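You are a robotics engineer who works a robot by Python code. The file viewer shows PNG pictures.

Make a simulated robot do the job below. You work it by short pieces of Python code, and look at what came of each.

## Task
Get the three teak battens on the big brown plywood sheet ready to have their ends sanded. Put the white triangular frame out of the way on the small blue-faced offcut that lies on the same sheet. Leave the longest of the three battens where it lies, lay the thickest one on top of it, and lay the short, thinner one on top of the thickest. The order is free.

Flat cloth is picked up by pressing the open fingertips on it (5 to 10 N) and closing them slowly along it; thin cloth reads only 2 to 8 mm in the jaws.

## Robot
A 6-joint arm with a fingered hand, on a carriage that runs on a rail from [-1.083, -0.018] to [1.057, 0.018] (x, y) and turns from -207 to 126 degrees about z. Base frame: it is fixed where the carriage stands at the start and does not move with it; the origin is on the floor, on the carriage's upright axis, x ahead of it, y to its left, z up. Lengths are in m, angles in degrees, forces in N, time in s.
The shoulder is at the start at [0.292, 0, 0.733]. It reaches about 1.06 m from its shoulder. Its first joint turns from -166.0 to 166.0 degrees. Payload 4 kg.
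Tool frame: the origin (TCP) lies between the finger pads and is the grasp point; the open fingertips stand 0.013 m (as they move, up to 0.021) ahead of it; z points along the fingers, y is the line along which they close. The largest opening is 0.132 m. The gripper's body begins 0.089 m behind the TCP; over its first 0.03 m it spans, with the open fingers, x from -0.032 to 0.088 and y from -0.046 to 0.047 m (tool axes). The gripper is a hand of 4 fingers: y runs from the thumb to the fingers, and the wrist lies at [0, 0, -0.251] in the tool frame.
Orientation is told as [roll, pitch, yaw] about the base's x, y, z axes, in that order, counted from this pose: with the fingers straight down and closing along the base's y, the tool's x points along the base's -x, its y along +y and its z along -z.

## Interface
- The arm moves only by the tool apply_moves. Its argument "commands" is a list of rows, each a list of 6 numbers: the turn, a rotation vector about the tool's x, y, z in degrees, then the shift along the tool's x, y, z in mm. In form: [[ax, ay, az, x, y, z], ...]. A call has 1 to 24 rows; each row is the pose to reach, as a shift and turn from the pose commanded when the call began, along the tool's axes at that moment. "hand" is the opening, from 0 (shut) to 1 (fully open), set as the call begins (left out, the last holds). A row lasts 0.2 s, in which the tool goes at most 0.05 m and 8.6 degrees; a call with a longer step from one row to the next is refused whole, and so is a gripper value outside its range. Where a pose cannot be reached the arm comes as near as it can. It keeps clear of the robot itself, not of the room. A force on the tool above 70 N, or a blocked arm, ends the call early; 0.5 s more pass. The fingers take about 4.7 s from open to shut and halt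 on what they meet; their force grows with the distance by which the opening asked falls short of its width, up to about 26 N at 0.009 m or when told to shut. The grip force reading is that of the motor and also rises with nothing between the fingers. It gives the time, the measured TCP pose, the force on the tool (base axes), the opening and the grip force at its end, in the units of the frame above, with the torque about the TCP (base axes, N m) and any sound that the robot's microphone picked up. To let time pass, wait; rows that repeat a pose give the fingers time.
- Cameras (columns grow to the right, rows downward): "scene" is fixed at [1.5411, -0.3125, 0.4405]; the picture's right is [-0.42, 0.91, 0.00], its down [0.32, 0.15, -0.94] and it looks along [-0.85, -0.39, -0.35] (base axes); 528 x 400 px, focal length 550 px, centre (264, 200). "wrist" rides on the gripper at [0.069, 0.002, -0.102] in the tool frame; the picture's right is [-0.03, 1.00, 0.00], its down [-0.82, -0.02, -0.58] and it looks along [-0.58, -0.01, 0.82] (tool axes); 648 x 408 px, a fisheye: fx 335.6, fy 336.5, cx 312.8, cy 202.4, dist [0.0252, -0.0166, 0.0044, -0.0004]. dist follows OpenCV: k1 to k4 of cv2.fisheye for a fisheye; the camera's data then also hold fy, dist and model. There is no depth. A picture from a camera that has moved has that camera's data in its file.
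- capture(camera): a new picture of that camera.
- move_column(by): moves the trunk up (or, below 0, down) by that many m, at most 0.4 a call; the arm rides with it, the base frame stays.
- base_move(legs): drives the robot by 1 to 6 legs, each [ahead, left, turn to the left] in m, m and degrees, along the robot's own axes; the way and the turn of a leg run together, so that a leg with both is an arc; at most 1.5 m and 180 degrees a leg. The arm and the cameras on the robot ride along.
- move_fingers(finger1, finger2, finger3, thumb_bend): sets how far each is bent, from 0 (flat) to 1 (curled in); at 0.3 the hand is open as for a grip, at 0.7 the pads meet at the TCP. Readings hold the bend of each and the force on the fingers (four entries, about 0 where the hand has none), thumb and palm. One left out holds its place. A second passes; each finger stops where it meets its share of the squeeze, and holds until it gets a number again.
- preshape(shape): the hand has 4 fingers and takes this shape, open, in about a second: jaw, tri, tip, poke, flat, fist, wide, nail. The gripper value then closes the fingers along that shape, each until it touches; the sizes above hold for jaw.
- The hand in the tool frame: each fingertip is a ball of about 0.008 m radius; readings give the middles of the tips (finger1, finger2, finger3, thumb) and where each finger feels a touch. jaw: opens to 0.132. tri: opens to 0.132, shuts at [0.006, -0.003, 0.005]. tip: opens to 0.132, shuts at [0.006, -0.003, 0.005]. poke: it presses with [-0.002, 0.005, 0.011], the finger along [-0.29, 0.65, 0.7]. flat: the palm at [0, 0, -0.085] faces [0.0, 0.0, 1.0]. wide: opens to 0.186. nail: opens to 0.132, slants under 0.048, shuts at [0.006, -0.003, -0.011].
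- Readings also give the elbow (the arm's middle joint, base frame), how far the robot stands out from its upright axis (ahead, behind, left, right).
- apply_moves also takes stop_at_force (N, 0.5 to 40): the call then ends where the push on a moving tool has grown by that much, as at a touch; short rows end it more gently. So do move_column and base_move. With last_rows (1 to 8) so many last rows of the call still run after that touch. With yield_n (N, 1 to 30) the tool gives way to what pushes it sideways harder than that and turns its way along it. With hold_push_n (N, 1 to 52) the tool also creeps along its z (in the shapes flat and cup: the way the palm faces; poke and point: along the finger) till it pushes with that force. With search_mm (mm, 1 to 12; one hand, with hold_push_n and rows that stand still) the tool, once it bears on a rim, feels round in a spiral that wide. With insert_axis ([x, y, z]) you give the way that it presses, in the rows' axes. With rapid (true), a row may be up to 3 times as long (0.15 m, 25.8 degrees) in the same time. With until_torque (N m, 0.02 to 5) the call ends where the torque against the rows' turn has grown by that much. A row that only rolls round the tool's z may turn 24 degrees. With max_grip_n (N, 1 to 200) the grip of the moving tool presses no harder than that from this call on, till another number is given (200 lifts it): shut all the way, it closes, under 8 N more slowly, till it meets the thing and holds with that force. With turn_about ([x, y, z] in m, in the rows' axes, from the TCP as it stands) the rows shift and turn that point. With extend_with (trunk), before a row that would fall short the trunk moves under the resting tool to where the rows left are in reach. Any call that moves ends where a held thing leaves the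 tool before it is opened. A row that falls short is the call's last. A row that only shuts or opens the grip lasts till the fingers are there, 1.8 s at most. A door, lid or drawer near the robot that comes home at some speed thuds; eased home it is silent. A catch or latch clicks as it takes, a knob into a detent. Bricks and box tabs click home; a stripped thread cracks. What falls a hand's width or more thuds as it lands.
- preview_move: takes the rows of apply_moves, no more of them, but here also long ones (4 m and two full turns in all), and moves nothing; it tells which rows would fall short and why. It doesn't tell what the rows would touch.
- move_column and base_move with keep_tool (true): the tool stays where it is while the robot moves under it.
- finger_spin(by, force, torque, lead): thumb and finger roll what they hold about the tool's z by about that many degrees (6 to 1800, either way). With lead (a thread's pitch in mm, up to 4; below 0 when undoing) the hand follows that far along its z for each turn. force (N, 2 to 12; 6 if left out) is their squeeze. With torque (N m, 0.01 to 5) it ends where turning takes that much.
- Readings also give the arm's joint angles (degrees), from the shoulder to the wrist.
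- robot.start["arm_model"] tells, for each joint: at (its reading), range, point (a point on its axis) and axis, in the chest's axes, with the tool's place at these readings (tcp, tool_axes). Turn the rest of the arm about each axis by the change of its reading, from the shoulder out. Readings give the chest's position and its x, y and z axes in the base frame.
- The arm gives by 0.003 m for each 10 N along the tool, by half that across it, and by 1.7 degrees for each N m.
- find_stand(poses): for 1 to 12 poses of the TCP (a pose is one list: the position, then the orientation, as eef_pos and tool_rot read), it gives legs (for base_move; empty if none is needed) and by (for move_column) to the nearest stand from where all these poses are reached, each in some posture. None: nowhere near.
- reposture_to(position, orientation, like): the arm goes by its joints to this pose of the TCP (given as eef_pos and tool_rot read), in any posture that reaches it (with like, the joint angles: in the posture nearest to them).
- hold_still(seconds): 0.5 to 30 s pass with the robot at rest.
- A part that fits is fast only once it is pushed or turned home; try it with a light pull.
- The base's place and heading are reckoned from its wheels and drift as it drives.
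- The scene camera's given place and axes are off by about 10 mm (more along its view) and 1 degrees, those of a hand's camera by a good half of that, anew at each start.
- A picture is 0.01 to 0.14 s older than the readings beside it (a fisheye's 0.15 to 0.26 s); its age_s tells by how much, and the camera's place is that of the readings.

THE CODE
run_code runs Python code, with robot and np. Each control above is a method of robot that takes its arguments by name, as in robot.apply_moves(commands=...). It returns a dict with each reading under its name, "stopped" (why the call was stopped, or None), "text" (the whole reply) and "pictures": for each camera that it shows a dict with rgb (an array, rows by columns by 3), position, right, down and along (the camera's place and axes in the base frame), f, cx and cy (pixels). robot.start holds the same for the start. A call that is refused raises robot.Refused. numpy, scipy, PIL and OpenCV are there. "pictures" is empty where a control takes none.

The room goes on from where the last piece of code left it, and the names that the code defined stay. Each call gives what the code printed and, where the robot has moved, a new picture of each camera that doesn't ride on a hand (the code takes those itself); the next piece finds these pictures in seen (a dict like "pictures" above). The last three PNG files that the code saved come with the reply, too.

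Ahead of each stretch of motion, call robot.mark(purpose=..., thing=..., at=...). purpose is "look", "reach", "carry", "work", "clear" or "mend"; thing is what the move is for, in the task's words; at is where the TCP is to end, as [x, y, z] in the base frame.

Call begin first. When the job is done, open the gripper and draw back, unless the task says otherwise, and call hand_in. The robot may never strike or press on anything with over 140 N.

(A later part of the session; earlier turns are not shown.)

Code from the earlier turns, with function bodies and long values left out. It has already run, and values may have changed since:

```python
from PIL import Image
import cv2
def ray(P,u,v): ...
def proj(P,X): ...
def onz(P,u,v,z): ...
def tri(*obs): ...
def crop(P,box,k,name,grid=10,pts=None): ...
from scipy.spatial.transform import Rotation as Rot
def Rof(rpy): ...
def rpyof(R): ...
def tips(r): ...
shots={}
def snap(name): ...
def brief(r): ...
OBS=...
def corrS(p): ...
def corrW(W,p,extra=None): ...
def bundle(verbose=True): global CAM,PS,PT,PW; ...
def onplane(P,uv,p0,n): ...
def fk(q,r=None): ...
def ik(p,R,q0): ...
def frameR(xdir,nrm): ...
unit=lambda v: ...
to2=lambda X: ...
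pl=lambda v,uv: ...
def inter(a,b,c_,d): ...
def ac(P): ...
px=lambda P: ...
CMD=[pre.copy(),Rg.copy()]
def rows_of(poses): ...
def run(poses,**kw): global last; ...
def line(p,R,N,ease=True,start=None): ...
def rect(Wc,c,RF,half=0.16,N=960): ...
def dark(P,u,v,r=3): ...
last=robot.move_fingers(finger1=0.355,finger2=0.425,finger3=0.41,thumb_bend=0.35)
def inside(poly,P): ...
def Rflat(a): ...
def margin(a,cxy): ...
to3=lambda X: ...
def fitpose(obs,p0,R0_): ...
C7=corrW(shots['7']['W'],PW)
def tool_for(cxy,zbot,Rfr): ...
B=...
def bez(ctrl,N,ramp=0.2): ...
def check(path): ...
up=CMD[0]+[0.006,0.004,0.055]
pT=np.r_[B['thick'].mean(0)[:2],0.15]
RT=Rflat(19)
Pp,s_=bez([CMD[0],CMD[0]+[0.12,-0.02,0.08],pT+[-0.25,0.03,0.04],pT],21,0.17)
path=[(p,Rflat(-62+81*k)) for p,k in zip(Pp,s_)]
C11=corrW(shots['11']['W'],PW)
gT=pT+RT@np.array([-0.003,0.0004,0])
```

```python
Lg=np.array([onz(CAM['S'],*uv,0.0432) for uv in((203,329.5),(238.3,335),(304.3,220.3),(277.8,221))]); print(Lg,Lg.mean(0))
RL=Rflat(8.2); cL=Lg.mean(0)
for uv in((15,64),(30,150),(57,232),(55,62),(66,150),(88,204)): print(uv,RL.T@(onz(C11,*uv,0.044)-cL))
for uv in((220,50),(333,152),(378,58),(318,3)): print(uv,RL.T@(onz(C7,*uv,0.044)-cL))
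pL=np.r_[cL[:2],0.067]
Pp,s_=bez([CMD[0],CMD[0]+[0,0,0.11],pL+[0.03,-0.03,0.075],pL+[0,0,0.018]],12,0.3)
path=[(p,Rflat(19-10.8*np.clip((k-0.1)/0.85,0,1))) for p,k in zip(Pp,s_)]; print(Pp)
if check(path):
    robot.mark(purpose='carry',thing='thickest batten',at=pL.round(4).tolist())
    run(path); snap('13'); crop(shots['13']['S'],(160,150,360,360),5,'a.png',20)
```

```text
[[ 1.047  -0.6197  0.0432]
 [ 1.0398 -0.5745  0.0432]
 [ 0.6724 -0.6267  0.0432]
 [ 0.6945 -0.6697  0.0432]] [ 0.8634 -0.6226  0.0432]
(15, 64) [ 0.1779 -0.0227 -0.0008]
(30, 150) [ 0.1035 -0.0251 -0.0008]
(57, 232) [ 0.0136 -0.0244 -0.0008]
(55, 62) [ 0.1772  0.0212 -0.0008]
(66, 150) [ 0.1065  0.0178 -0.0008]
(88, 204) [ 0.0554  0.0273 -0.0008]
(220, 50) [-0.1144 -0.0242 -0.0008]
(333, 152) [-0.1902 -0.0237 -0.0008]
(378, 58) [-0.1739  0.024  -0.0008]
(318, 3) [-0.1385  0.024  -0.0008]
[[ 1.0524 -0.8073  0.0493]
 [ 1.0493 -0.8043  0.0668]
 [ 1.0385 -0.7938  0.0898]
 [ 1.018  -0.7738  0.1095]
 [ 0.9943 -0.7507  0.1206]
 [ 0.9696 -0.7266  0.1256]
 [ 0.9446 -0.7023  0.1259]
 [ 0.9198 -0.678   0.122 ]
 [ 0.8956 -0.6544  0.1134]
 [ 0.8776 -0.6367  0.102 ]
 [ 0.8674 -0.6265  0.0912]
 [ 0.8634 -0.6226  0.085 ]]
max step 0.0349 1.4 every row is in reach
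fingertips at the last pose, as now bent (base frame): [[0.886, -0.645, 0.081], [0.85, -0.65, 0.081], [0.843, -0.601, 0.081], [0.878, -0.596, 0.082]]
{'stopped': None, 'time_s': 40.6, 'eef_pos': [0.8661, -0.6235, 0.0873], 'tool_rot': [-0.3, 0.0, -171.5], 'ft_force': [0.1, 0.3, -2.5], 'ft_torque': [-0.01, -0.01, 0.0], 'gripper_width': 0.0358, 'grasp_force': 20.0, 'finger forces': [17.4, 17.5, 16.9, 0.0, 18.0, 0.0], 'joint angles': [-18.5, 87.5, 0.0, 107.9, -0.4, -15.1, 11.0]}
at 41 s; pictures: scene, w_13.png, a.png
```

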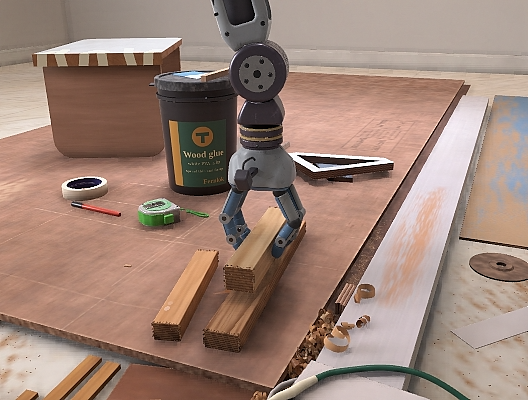

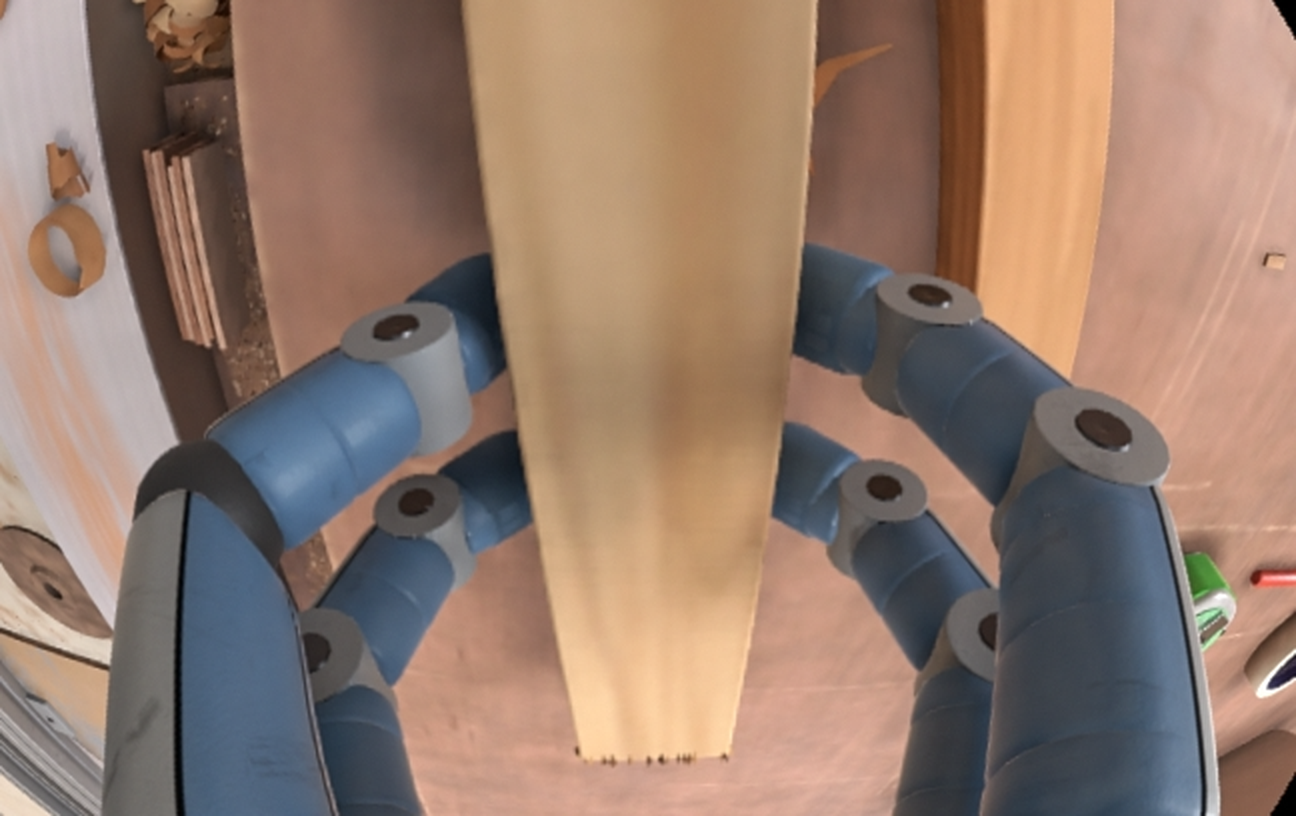

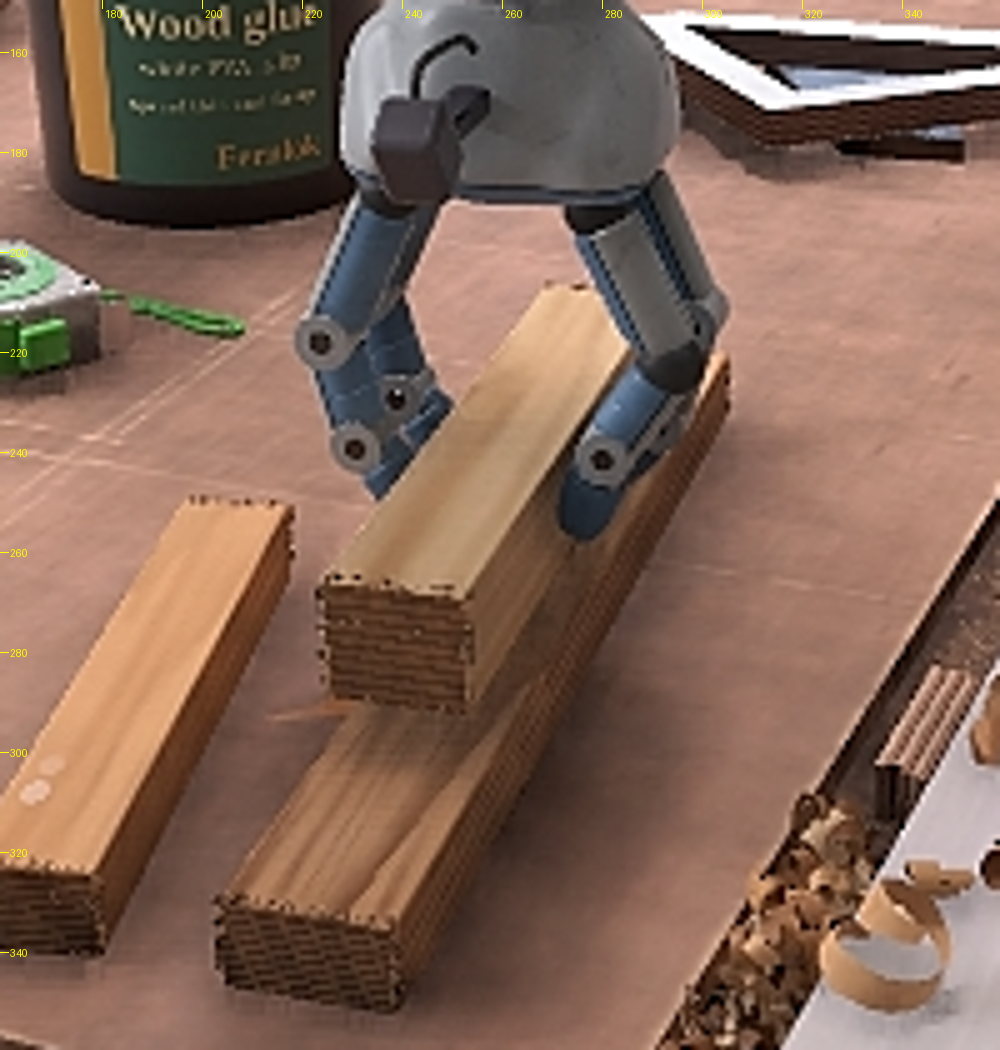

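```python
dz=last['eef_pos'][2]-0.0419
E=[RL.T@(onz(CAM['S'],*uv,z+dz)-cL) for uv,z in(((225.5,289),0.018),((253,292.3),0.018),((224,266),0.0528),((253,269),0.0528),((268.5,206.5),0.0528))]
print(np.array(E)); off=np.mean([e[1] for e in E[:4]]); print(off)
if abs(off)<0.004:
    tgt=pL+RL@np.array([0,-0.7*off,0]); tgt[2]=0.062
    run(line(tgt,RL,7),stop_at_force=5); snap('14'); crop(shots['14']['S'],(160,150,360,360),5,'a.png',20)
```

```text
[[ 0.1143  0.0177 -0.0202]
 [ 0.1128 -0.0201 -0.0202]
 [ 0.1154  0.0182 -0.055 ]
 [ 0.1133 -0.0209 -0.055 ]
 [-0.1043  0.02   -0.055 ]]
-0.0012756465811594965
{'stopped': "stopped in row 7: the force on the tool changed by as much as was asked; the commanded pose now lies on the row's line, as far along as the tool got", 'time_s': 42.6, 'eef_pos': [0.8644, -0.6218, 0.0683], 'tool_rot': [0.1, 0.1, -171.6], 'ft_force': [-0.2, 0.0, -1.2], 'ft_torque': [0.0, -0.02, 0.02], 'gripper_width': 0.0362, 'grasp_force': 19.7, 'finger forces': [18.1, 18.3, 17.7, 0.1, 18.8, 0.1], 'joint angles': [-18.3, 90.1, 0.0, 105.5, -0.5, -15.7, 10.9]}
at 43 s; pictures: scene, w_14.png, a.png
```

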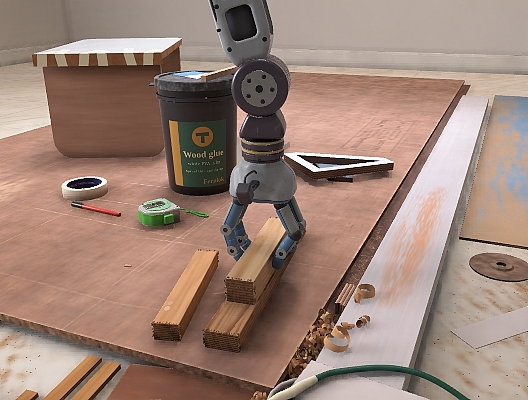

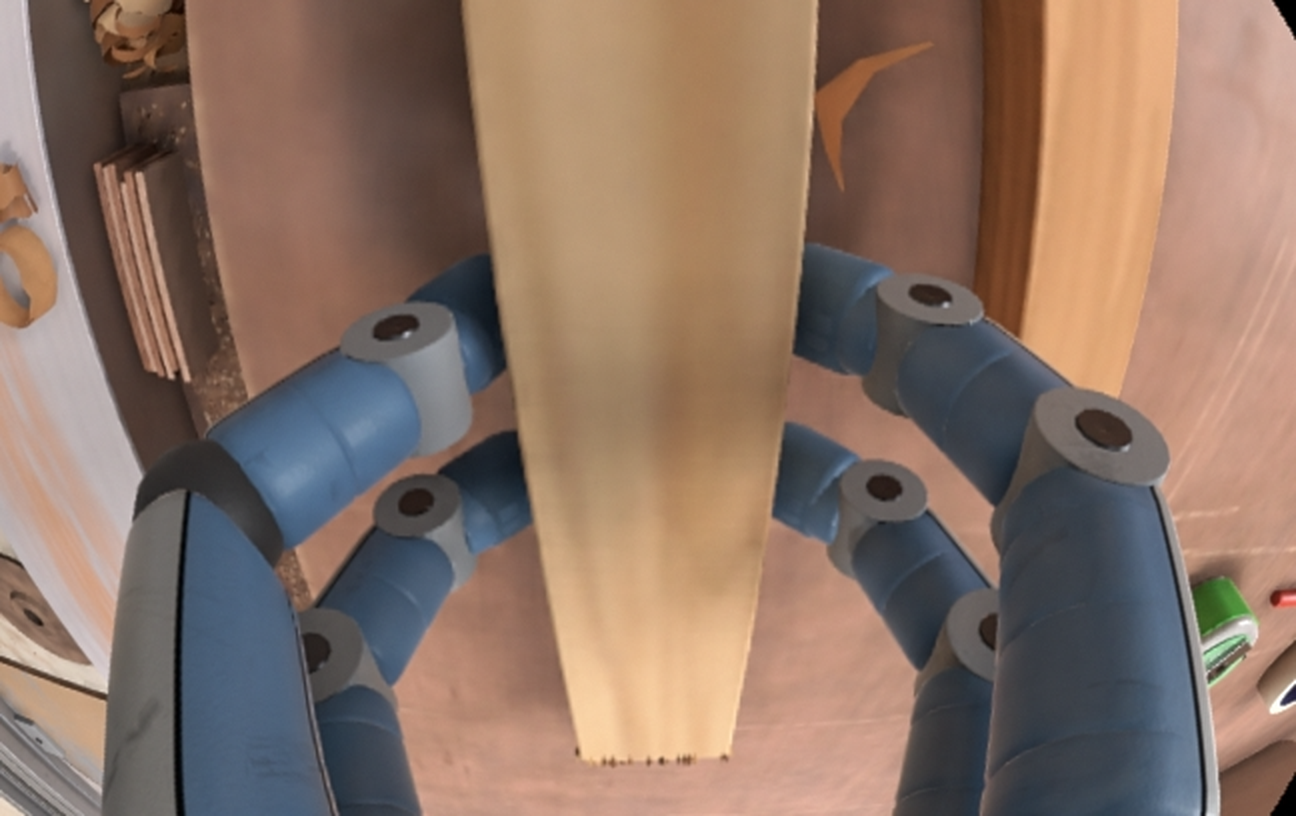

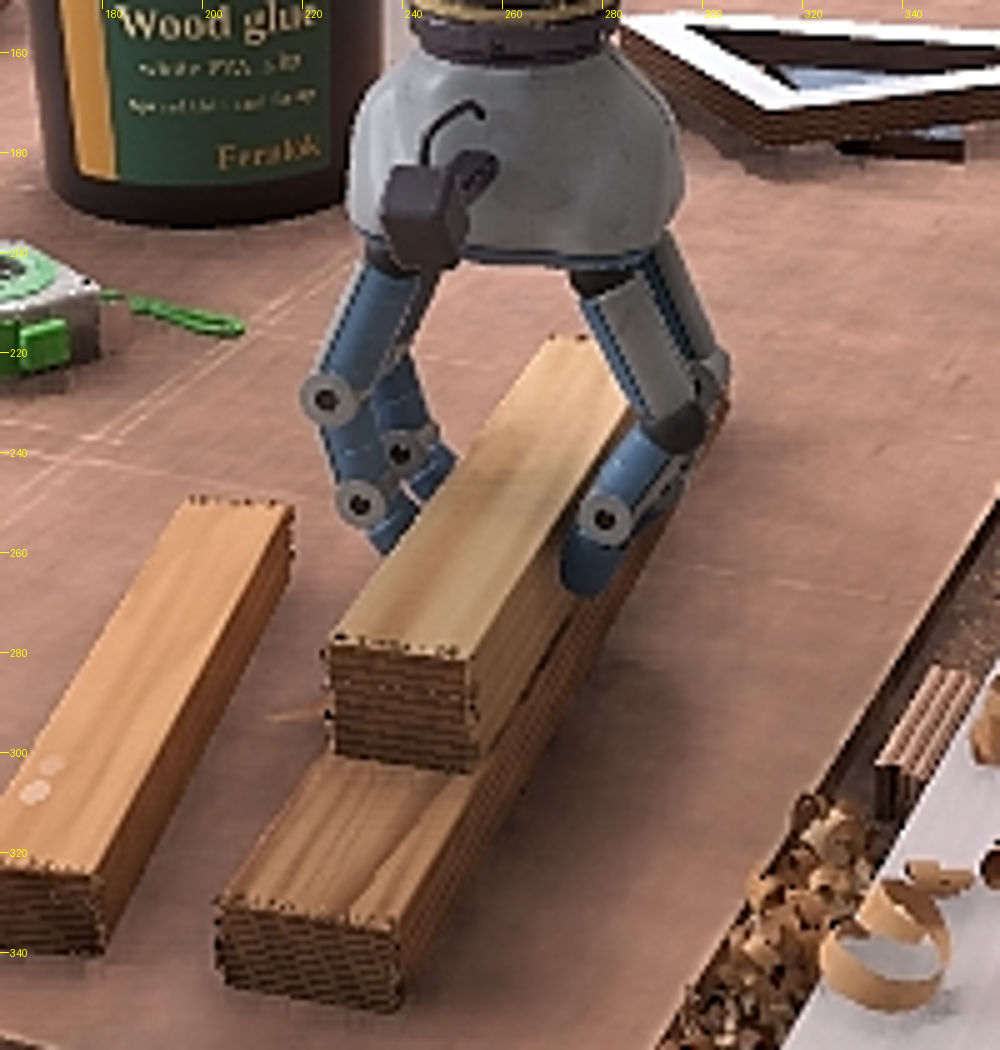

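```python
def side(k,xo,name=None):
    r=shots[k]['r'];p=np.array(r['eef_pos']);R=Rof(r['tool_rot'])
    ys=np.linspace(-0.1,0.1,800);zs=np.linspace(-0.11,0.03,560);Y,Z=np.meshgrid(ys,zs)
    Pw=p+xo*R[:,0]+Y[...,None]*R[:,1]+Z[...,None]*R[:,2]
    uv=proj(CAM['S'],Pw.reshape(-1,3)).reshape(560,800,2).astype(np.float32)
    im=cv2.remap(shots[k]['S']['rgb'],uv[...,0],uv[...,1],cv2.INTER_CUBIC)
    for y in range(-100,101,10):
        X=int((y+100)*4); cv2.putText(im,str(y),(X-10,12),0,0.35,(255,255,0))
        for z in range(-110,31,10): cv2.circle(im,(X,int((z+110)*4)),1,(255,255,0),-1)
    for z in range(-100,31,10): cv2.putText(im,str(z),(2,int((z+110)*4)+4),0,0.35,(255,255,0))
    return im
Image.fromarray(np.vstack([np.hstack([side('14',0.027),side('11',0.027)]),np.hstack([side('12',0.027),side('0',-0.027)])])).save('a.png')
C14=corrW(shots['14']['W'],PW); cS=B['short'].mean(0); RS=Rflat(15.6)
for uv,z in(((523,5),.043),((510.5,165),.043),((589,5),.043),((561,195),.043),((491,5),.019),((488,140),.019)): print(uv,RS.T@(onz(C14,*uv,z)-cS))
for uv,z in(((94,61),.044),((138,55),.044),((121,170),.044),((149,250),.044),((200,277),.019)): print(uv,RS.T@(onz(C11,*uv,z)-cS))
print(RL.T@(cS-cL))
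```

```text
(523, 5) [-0.006  -0.0137 -0.0008]
(510.5, 165) [-0.0753 -0.0136 -0.0008]
(589, 5) [-0.0029  0.0216 -0.0008]
(561, 195) [-0.0973  0.023  -0.0008]
(491, 5) [-0.0082 -0.0149  0.0232]
(488, 140) [-0.0744 -0.0138  0.0232]
(94, 61) [ 0.1042 -0.0187 -0.0018]
(138, 55) [ 0.1037  0.0161 -0.0018]
(121, 170) [ 0.02   -0.0177 -0.0018]
(149, 250) [-0.0621 -0.0166 -0.0018]
(200, 277) [-0.1226  0.0138  0.0232]
[0.076  0.0886 0.001 ]
at 43 s; pictures: a.png
```

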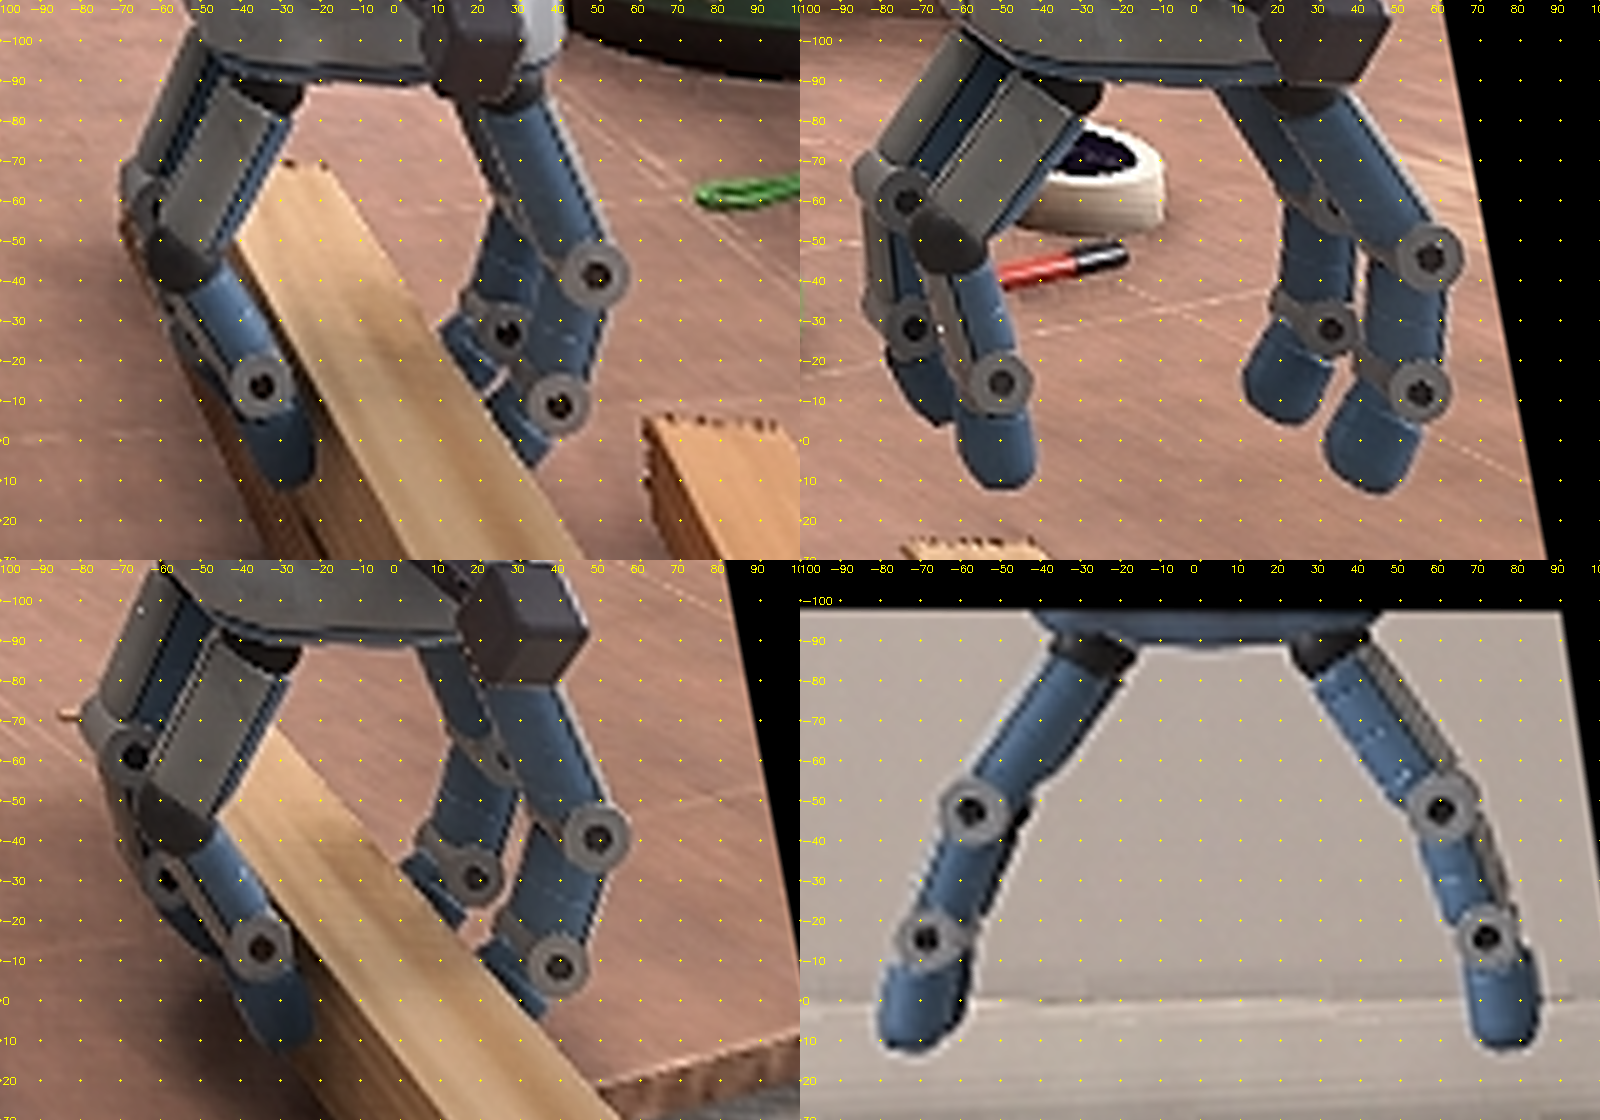

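```python
p0=CMD[0].copy(); pThick=p0.copy()
robot.mark(purpose='clear',thing='thickest batten',at=(p0+[0,0,0.04]).round(4).tolist())
run([(p0-[0,0,0.0006],RL)]*4+[(p0+[0,0,d],RL) for d in(0.006,0.022,0.04)],hand=0.40)
pS=cS+RS@np.array([-0.002,0.002,0]); pS[2]=0.095
Pp,s_=bez([CMD[0],CMD[0]+[0.02,-0.018,0.02],pS+[-0.005,0.0,0.04],pS],7,0.3)
path=[(p,Rflat(8.2+7.4*k)) for p,k in zip(Pp,s_)]; print(Pp)
if not last['stopped'] and check(path):
    robot.mark(purpose='reach',thing='short, thinner batten',at=[round(pS[0],4),round(pS[1],4),0.037])
    run(path); snap('15'); crop(shots['15']['S'],(130,150,330,360),5,'a.png',20)
```

```text
{'stopped': None, 'time_s': 44.4, 'eef_pos': [0.8647, -0.6242, 0.1081], 'tool_rot': [0.1, 0.1, -172.1], 'ft_force': [-0.8, 0.3, 0.3], 'ft_torque': [-0.01, -0.02, -0.05], 'gripper_width': 0.0524, 'grasp_force': 0.1, 'finger forces': [0.0, 0.1, 0.0, 0.0, 0.0, 0.0], 'joint angles': [-18.3, 84.6, 0.0, 111.0, -0.4, -15.7, 11.3]}
[[ 0.8697 -0.6267  0.1127]
 [ 0.8836 -0.6401  0.1196]
 [ 0.9013 -0.6574  0.1237]
 [ 0.9193 -0.675   0.1235]
 [ 0.9369 -0.6916  0.1171]
 [ 0.948  -0.701   0.1032]
 [ 0.95   -0.702   0.095 ]]
max step 0.0251 1.4 every row is in reach
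fingertips at the last pose, as now bent (base frame): [[0.976, -0.732, 0.089], [0.941, -0.741, 0.089], [0.923, -0.676, 0.089], [0.958, -0.666, 0.089]]
{'stopped': None, 'time_s': 46.1, 'eef_pos': [0.9482, -0.7039, 0.0941], 'tool_rot': [0.0, 0.0, -164.5], 'ft_force': [-0.6, 0.6, -0.2], 'ft_torque': [0.04, -0.02, 0.04], 'gripper_width': 0.0524, 'grasp_force': 0.1, 'finger forces': [0.1, 0.1, 0.1, 0.1, 0.0, 0.1], 'joint angles': [-24.9, 86.2, 0.0, 93.1, -1.3, 0.7, 11.2]}
at 46 s; pictures: scene, w_15.png, a.png
```

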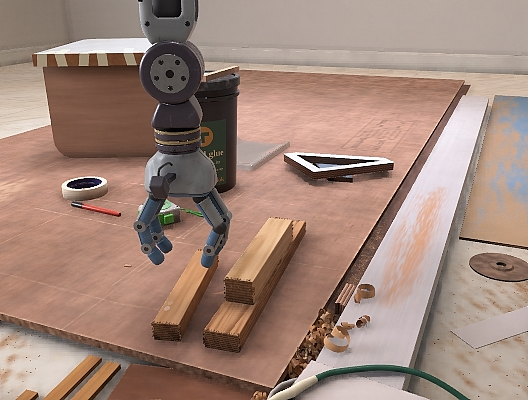

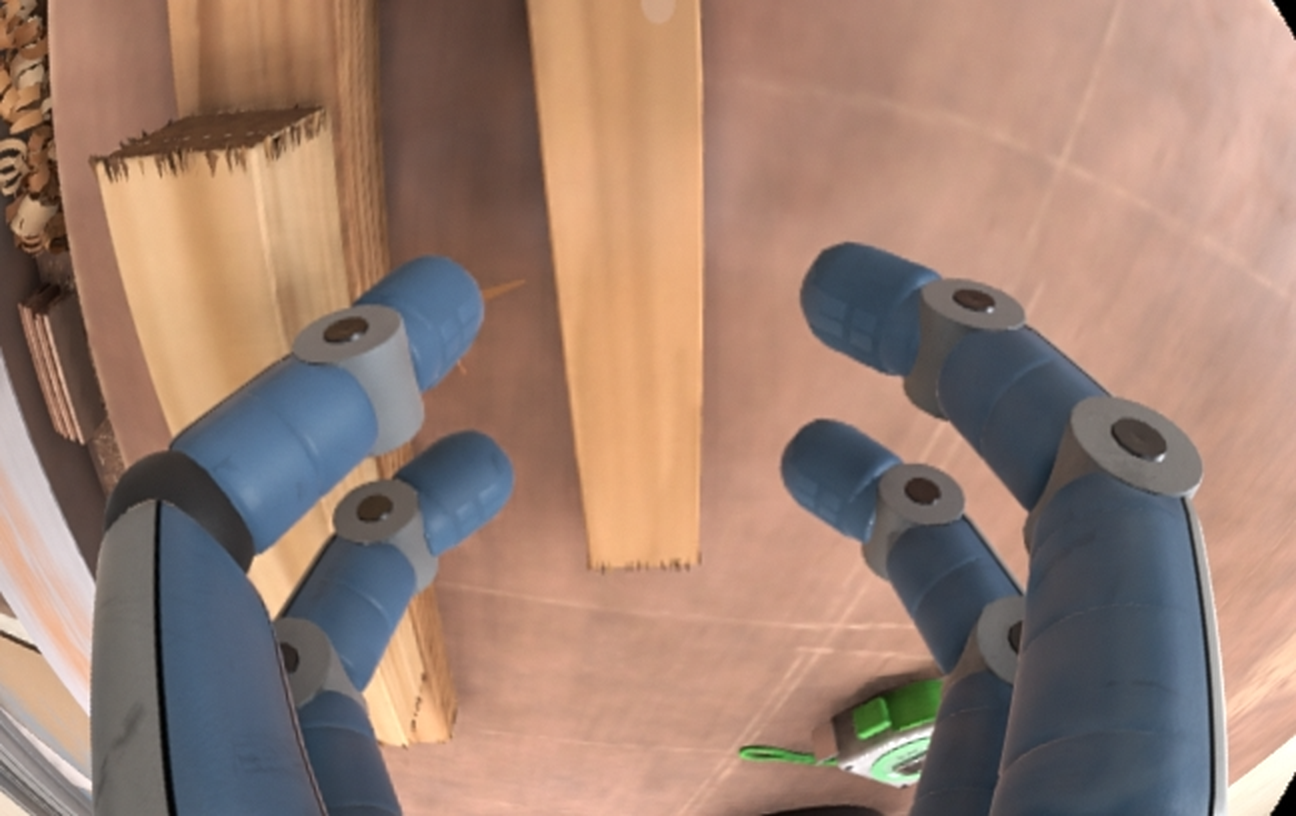

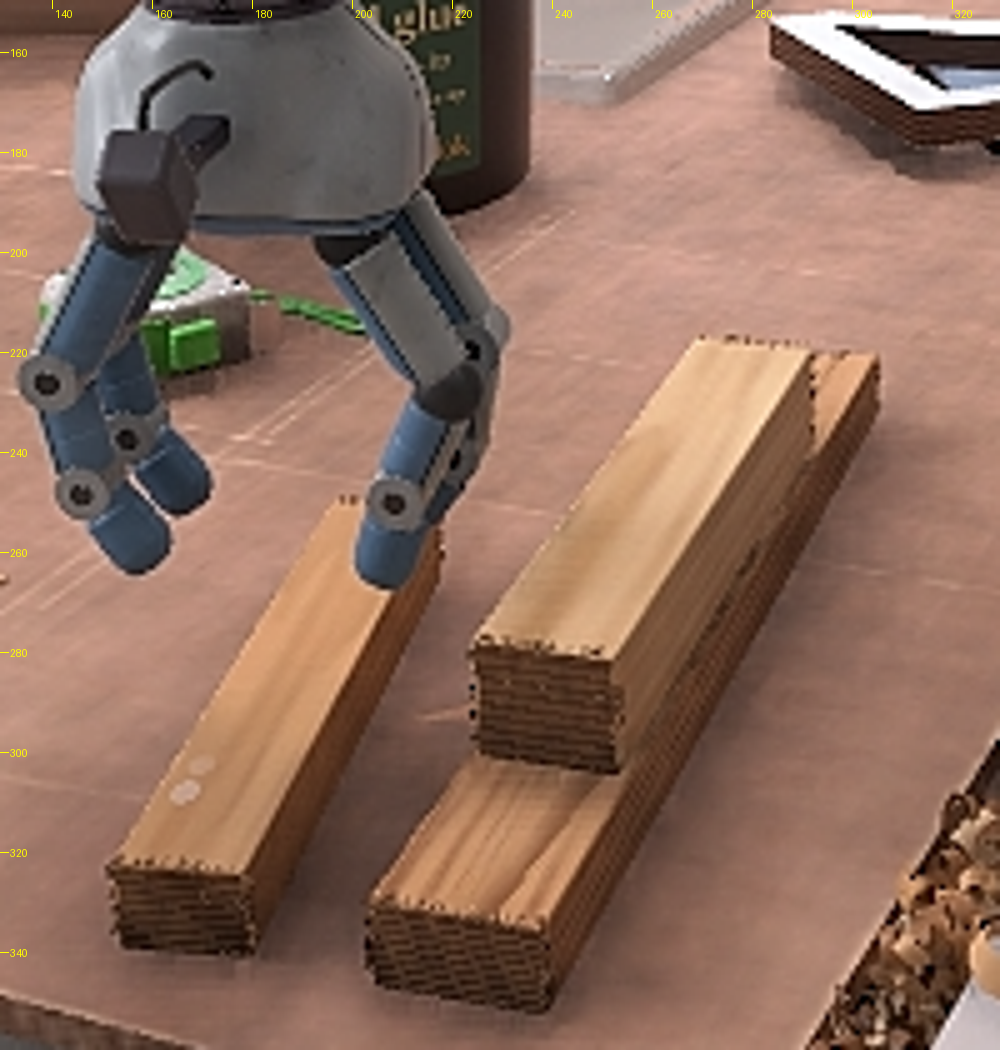

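```python
C15=corrW(robot.capture(camera='wrist')['pictures']['wrist'],PW); pm=np.array(last['eef_pos'])
print(C15['position']-corrW(shots['15']['W'],PW)['position'])
for uv,z in(((263.5,5),.044),((350,5),.044),((279,150),.044),((351.5,150),.044),((294.5,285),.044),((350,283),.044),((124,75),.079),((141,168),.079),((47,80),.079),((82,212),.079),((163,55),.044),((174,148),.044)): print(uv,RS.T@(onz(C15,*uv,z)-pm),RL.T@(onz(C15,*uv,z)-cL))
Tk=np.array([onz(CAM['S'],*uv,0.0782) for uv in((224.5,278.3),(253,281.3),(291.3,219.5),(269.3,217.3))]); print((Tk-cL)@RL,Tk.mean(0))
print(RS.T@(pm-CMD[0]))
```

```text
[0. 0. 0.]
(263.5, 5) [ 0.0608 -0.0209  0.0501] [ 0.1299  0.064  -0.0008]
(350, 5) [0.0594 0.0138 0.0501] [ 0.133   0.0985 -0.0008]
(279, 150) [-0.0058 -0.0195  0.0501] [ 0.0641  0.0739 -0.0008]
(351.5, 150) [-0.007   0.0149  0.0501] [ 0.0673  0.1082 -0.0008]
(294.5, 285) [-0.1018 -0.0187  0.0501] [-0.031   0.0871 -0.0008]
(350, 283) [-0.1014  0.0173  0.0501] [-0.026   0.1227 -0.0008]
(124, 75) [ 0.0452 -0.068   0.0151] [ 0.1084  0.0192 -0.0358]
(141, 168) [ 0.0074 -0.0716  0.0151] [ 0.0705  0.0205 -0.0358]
(47, 80) [ 0.0504 -0.1054  0.0151] [ 0.1087 -0.0185 -0.0358]
(82, 212) [-0.0134 -0.1135  0.0151] [ 0.0444 -0.0183 -0.0358]
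(163, 55) [ 0.0449 -0.0675  0.0501] [ 0.1081  0.0198 -0.0008]
(174, 148) [-0.0013 -0.072   0.0501] [ 0.0618  0.0213 -0.0008]
[[ 0.1123  0.0194 -0.035 ]
 [ 0.11   -0.0195 -0.035 ]
 [-0.1061 -0.0188 -0.035 ]
 [-0.1058  0.0191 -0.035 ]] [ 0.866  -0.6223  0.0782]
[-0.0022  0.0014  0.0009]
at 46 s; pictures: none, as the robot has not moved
```

```python
RS2=Rflat(16.1); gS=CMD[0]+RS@np.array([0.001,-0.0005,0]); gS[2]=0.0365
path=line(gS,RS2,5)
if check(path):
    robot.mark(purpose='reach',thing='short, thinner batten',at=gS.round(4).tolist())
    run(path)
    if not last['stopped'] and max(last['finger forces'])<1:
        run([tuple(CMD)]*3,hand=0.0,max_grip_n=20); print(last['fingertips'],last.get('touch'))
snap('16');crop(shots['16']['S'],(130,170,330,360),5,'a.png',20)
```

```text
max step 0.0145 0.1 every row is in reach
fingertips at the last pose, as now bent (base frame): [[0.977, -0.731, 0.03], [0.942, -0.741, 0.03], [0.924, -0.675, 0.03], [0.958, -0.665, 0.03]]
{'stopped': None, 'time_s': 47.6, 'eef_pos': [0.9506, -0.701, 0.0357], 'tool_rot': [0.0, 0.0, -164.1], 'ft_force': [-0.4, -0.7, 0.4], 'ft_torque': [-0.02, 0.0, -0.01], 'gripper_width': 0.0524, 'grasp_force': 0.1, 'finger forces': [0.0, 0.1, 0.1, 0.0, 0.0, 0.0], 'joint angles': [-25.4, 94.2, 0.0, 84.3, -1.3, 1.5, 11.1]}
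{'stopped': None, 'time_s': 49.3, 'eef_pos': [0.9521, -0.7029, 0.0346], 'tool_rot': [0.0, 0.0, -164.1], 'ft_force': [-0.3, -0.2, -0.2], 'ft_torque': [-0.04, -0.03, -0.01], 'gripper_width': 0.0301, 'grasp_force': 19.9, 'finger forces': [17.6, 17.9, 17.3, 0.1, 18.2, 0.0], 'joint angles': [-25.4, 94.3, 0.0, 84.3, -1.0, 1.4, 10.9]}
[[0.0186, 0.0233, 0.0051], [-0.0181, 0.0226, 0.0049], [-0.0175, -0.0223, 0.005], [0.0178, -0.0222, 0.0049]] [[0.0175, 0.0179, 0.0051], [-0.0179, 0.0172, 0.0054], [-0.0183, -0.0163, 0.0051], [0.018, -0.0172, 0.0052]]
at 49 s; pictures: scene, w_16.png, a.png
```

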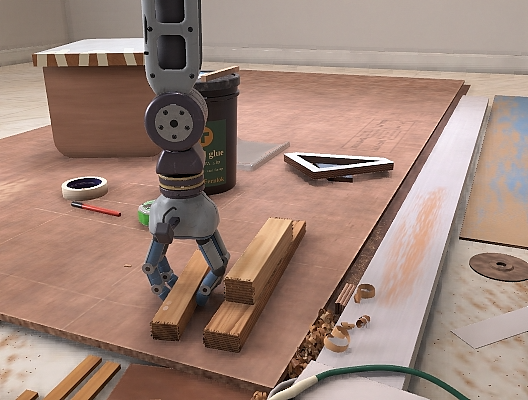

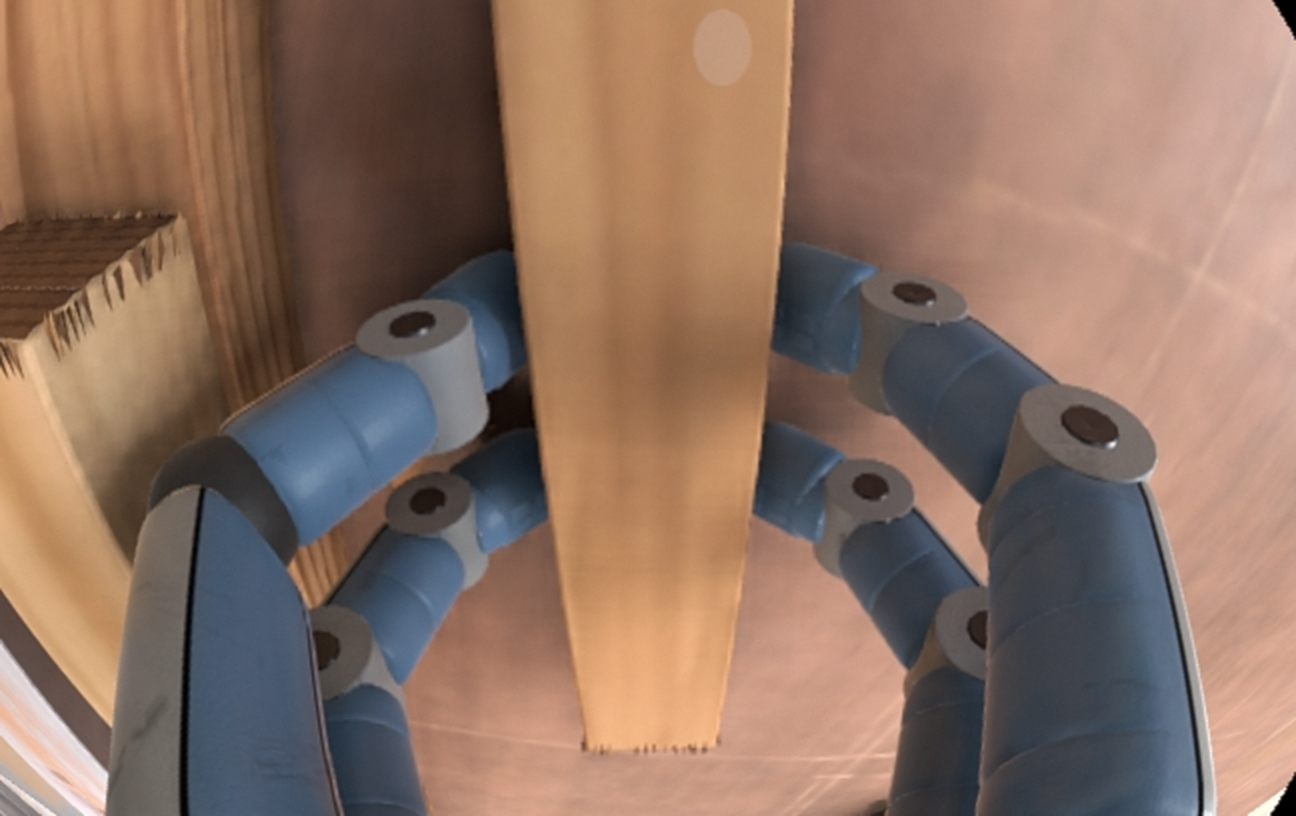

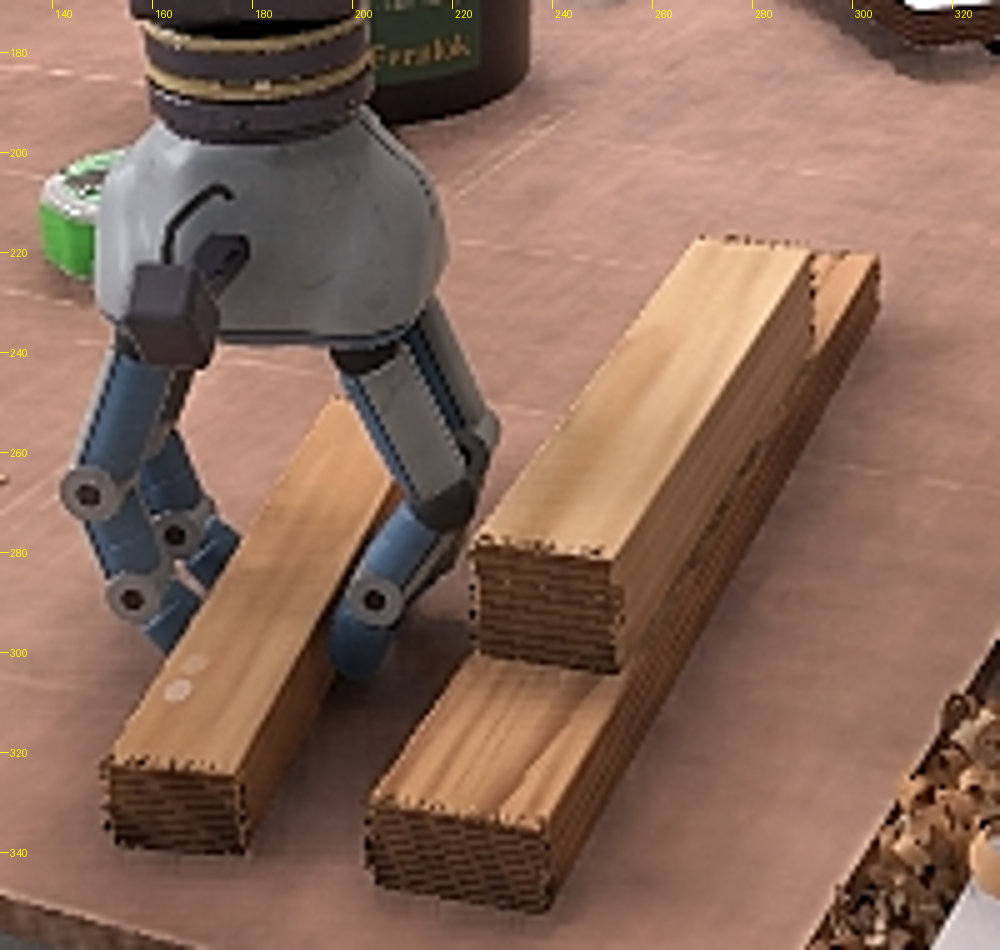

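```python
zg=last['eef_pos'][2]
pP=np.r_[Tk.mean(0)[:2],zg+0.0605]
Pp,s_=bez([CMD[0],CMD[0]+[0,0,0.08],CMD[0]+[-0.005,0.005,0.125],pP+[0.012,-0.012,0.05],pP+[0,0,0.017]],11,0.3)
path=[(p,Rflat(16.1-7.9*np.clip((k-0.15)/0.8,0,1))) for p,k in zip(Pp,s_)]; print(np.c_[(Pp-cL)@RL[:,1],Pp[:,2]])
if check(path):
    robot.mark(purpose='carry',thing='short, thinner batten',at=pP.round(4).tolist())
    run(path); snap('17'); crop(shots['17']['S'],(190,170,330,330),7,'a.png',10)
```

```text
[[0.0902 0.0426]
 [0.09   0.056 ]
 [0.089  0.0767]
 [0.0855 0.1005]
 [0.077  0.122 ]
 [0.062  0.136 ]
 [0.0435 0.1395]
 [0.0251 0.1351]
 [0.0105 0.1261]
 [0.0027 0.1172]
 [0.     0.1121]]
max step 0.0242 1.2 every row is in reach
fingertips at the last pose, as now bent (base frame): [[0.887, -0.644, 0.106], [0.851, -0.649, 0.106], [0.845, -0.605, 0.106], [0.881, -0.6, 0.106]]
{'stopped': None, 'time_s': 51.9, 'eef_pos': [0.8657, -0.6232, 0.1118], 'tool_rot': [-0.1, 0.2, -171.9], 'ft_force': [0.3, -0.4, -0.3], 'ft_torque': [0.0, 0.01, -0.03], 'gripper_width': 0.03, 'grasp_force': 20.0, 'finger forces': [17.7, 18.0, 17.4, 0.1, 18.2, 0.0], 'joint angles': [-18.6, 84.1, 0.0, 111.1, -0.3, -15.1, 11.3]}
at 52 s; pictures: scene, w_17.png, a.png
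```

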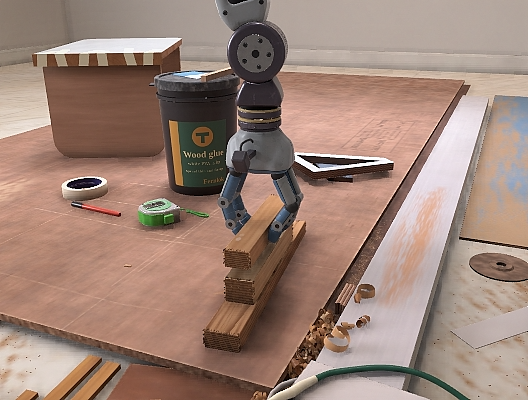

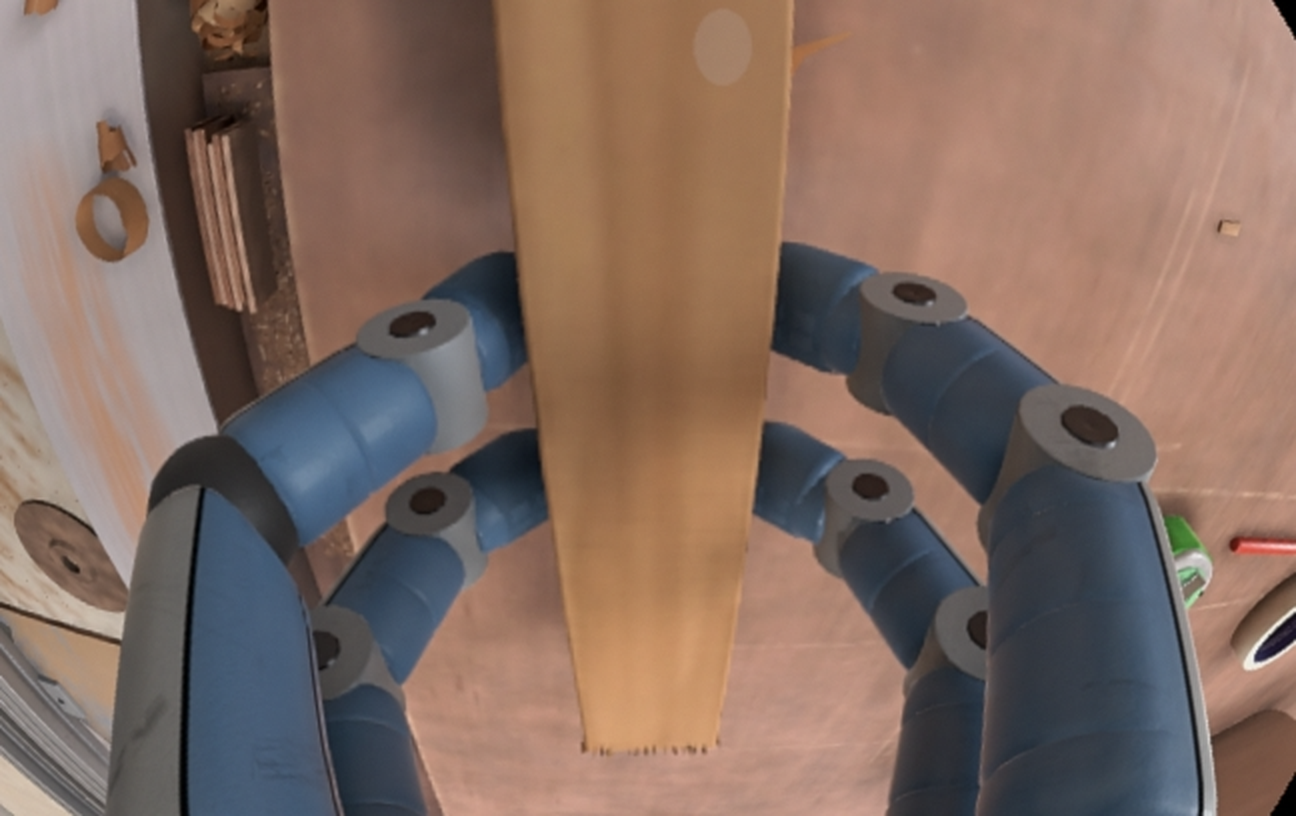

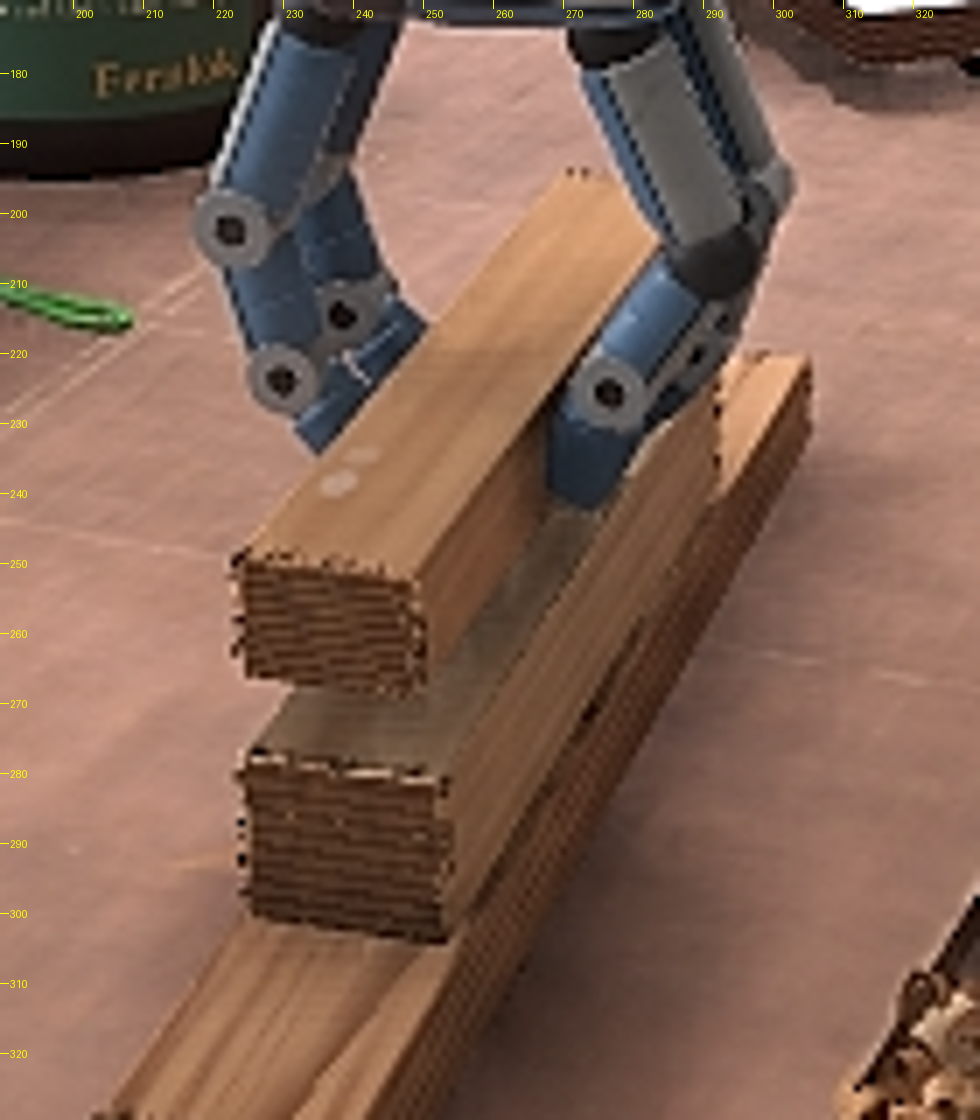

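```python
dz=last['eef_pos'][2]-zg
E=[RL.T@(onz(CAM['S'],*uv,z+dz)-cL) for uv,z in(((224.3,266),0.018),((249.3,269),0.018),((223.7,249.5),0.0425),((249,252.5),0.0425),((270,194.5),0.0425))]
print(np.array(E)); off=np.mean([e[1] for e in E[:4]]); print(off)
if abs(off)<0.004:
    tgt=pP+RL@np.array([0,-0.7*off,0]); tgt[2]=pP[2]-0.005
    run(line(tgt,RL,7),stop_at_force=5); snap('18'); crop(shots['18']['S'],(190,170,330,330),7,'a.png',10)
```

```text
[[ 0.1099  0.0199 -0.052 ]
 [ 0.1092 -0.0145 -0.052 ]
 [ 0.1106  0.0195 -0.0765]
 [ 0.1104 -0.0149 -0.0765]
 [-0.1045  0.0173 -0.0765]]
0.0024950116349870826
{'stopped': "stopped in row 7: the force on the tool changed by as much as was asked; the commanded pose now lies on the row's line, as far along as the tool got", 'time_s': 53.7, 'eef_pos': [0.8655, -0.623, 0.0969], 'tool_rot': [-0.1, 0.2, -171.9], 'ft_force': [0.3, 1.3, -0.3], 'ft_torque': [0.01, -0.04, 0.04], 'gripper_width': 0.0302, 'grasp_force': 19.7, 'finger forces': [18.6, 18.3, 17.5, 0.0, 19.4, 0.1], 'joint angles': [-18.6, 86.2, 0.0, 109.3, -0.4, -15.4, 11.4]}
at 54 s; pictures: scene, w_18.png, a.png
```

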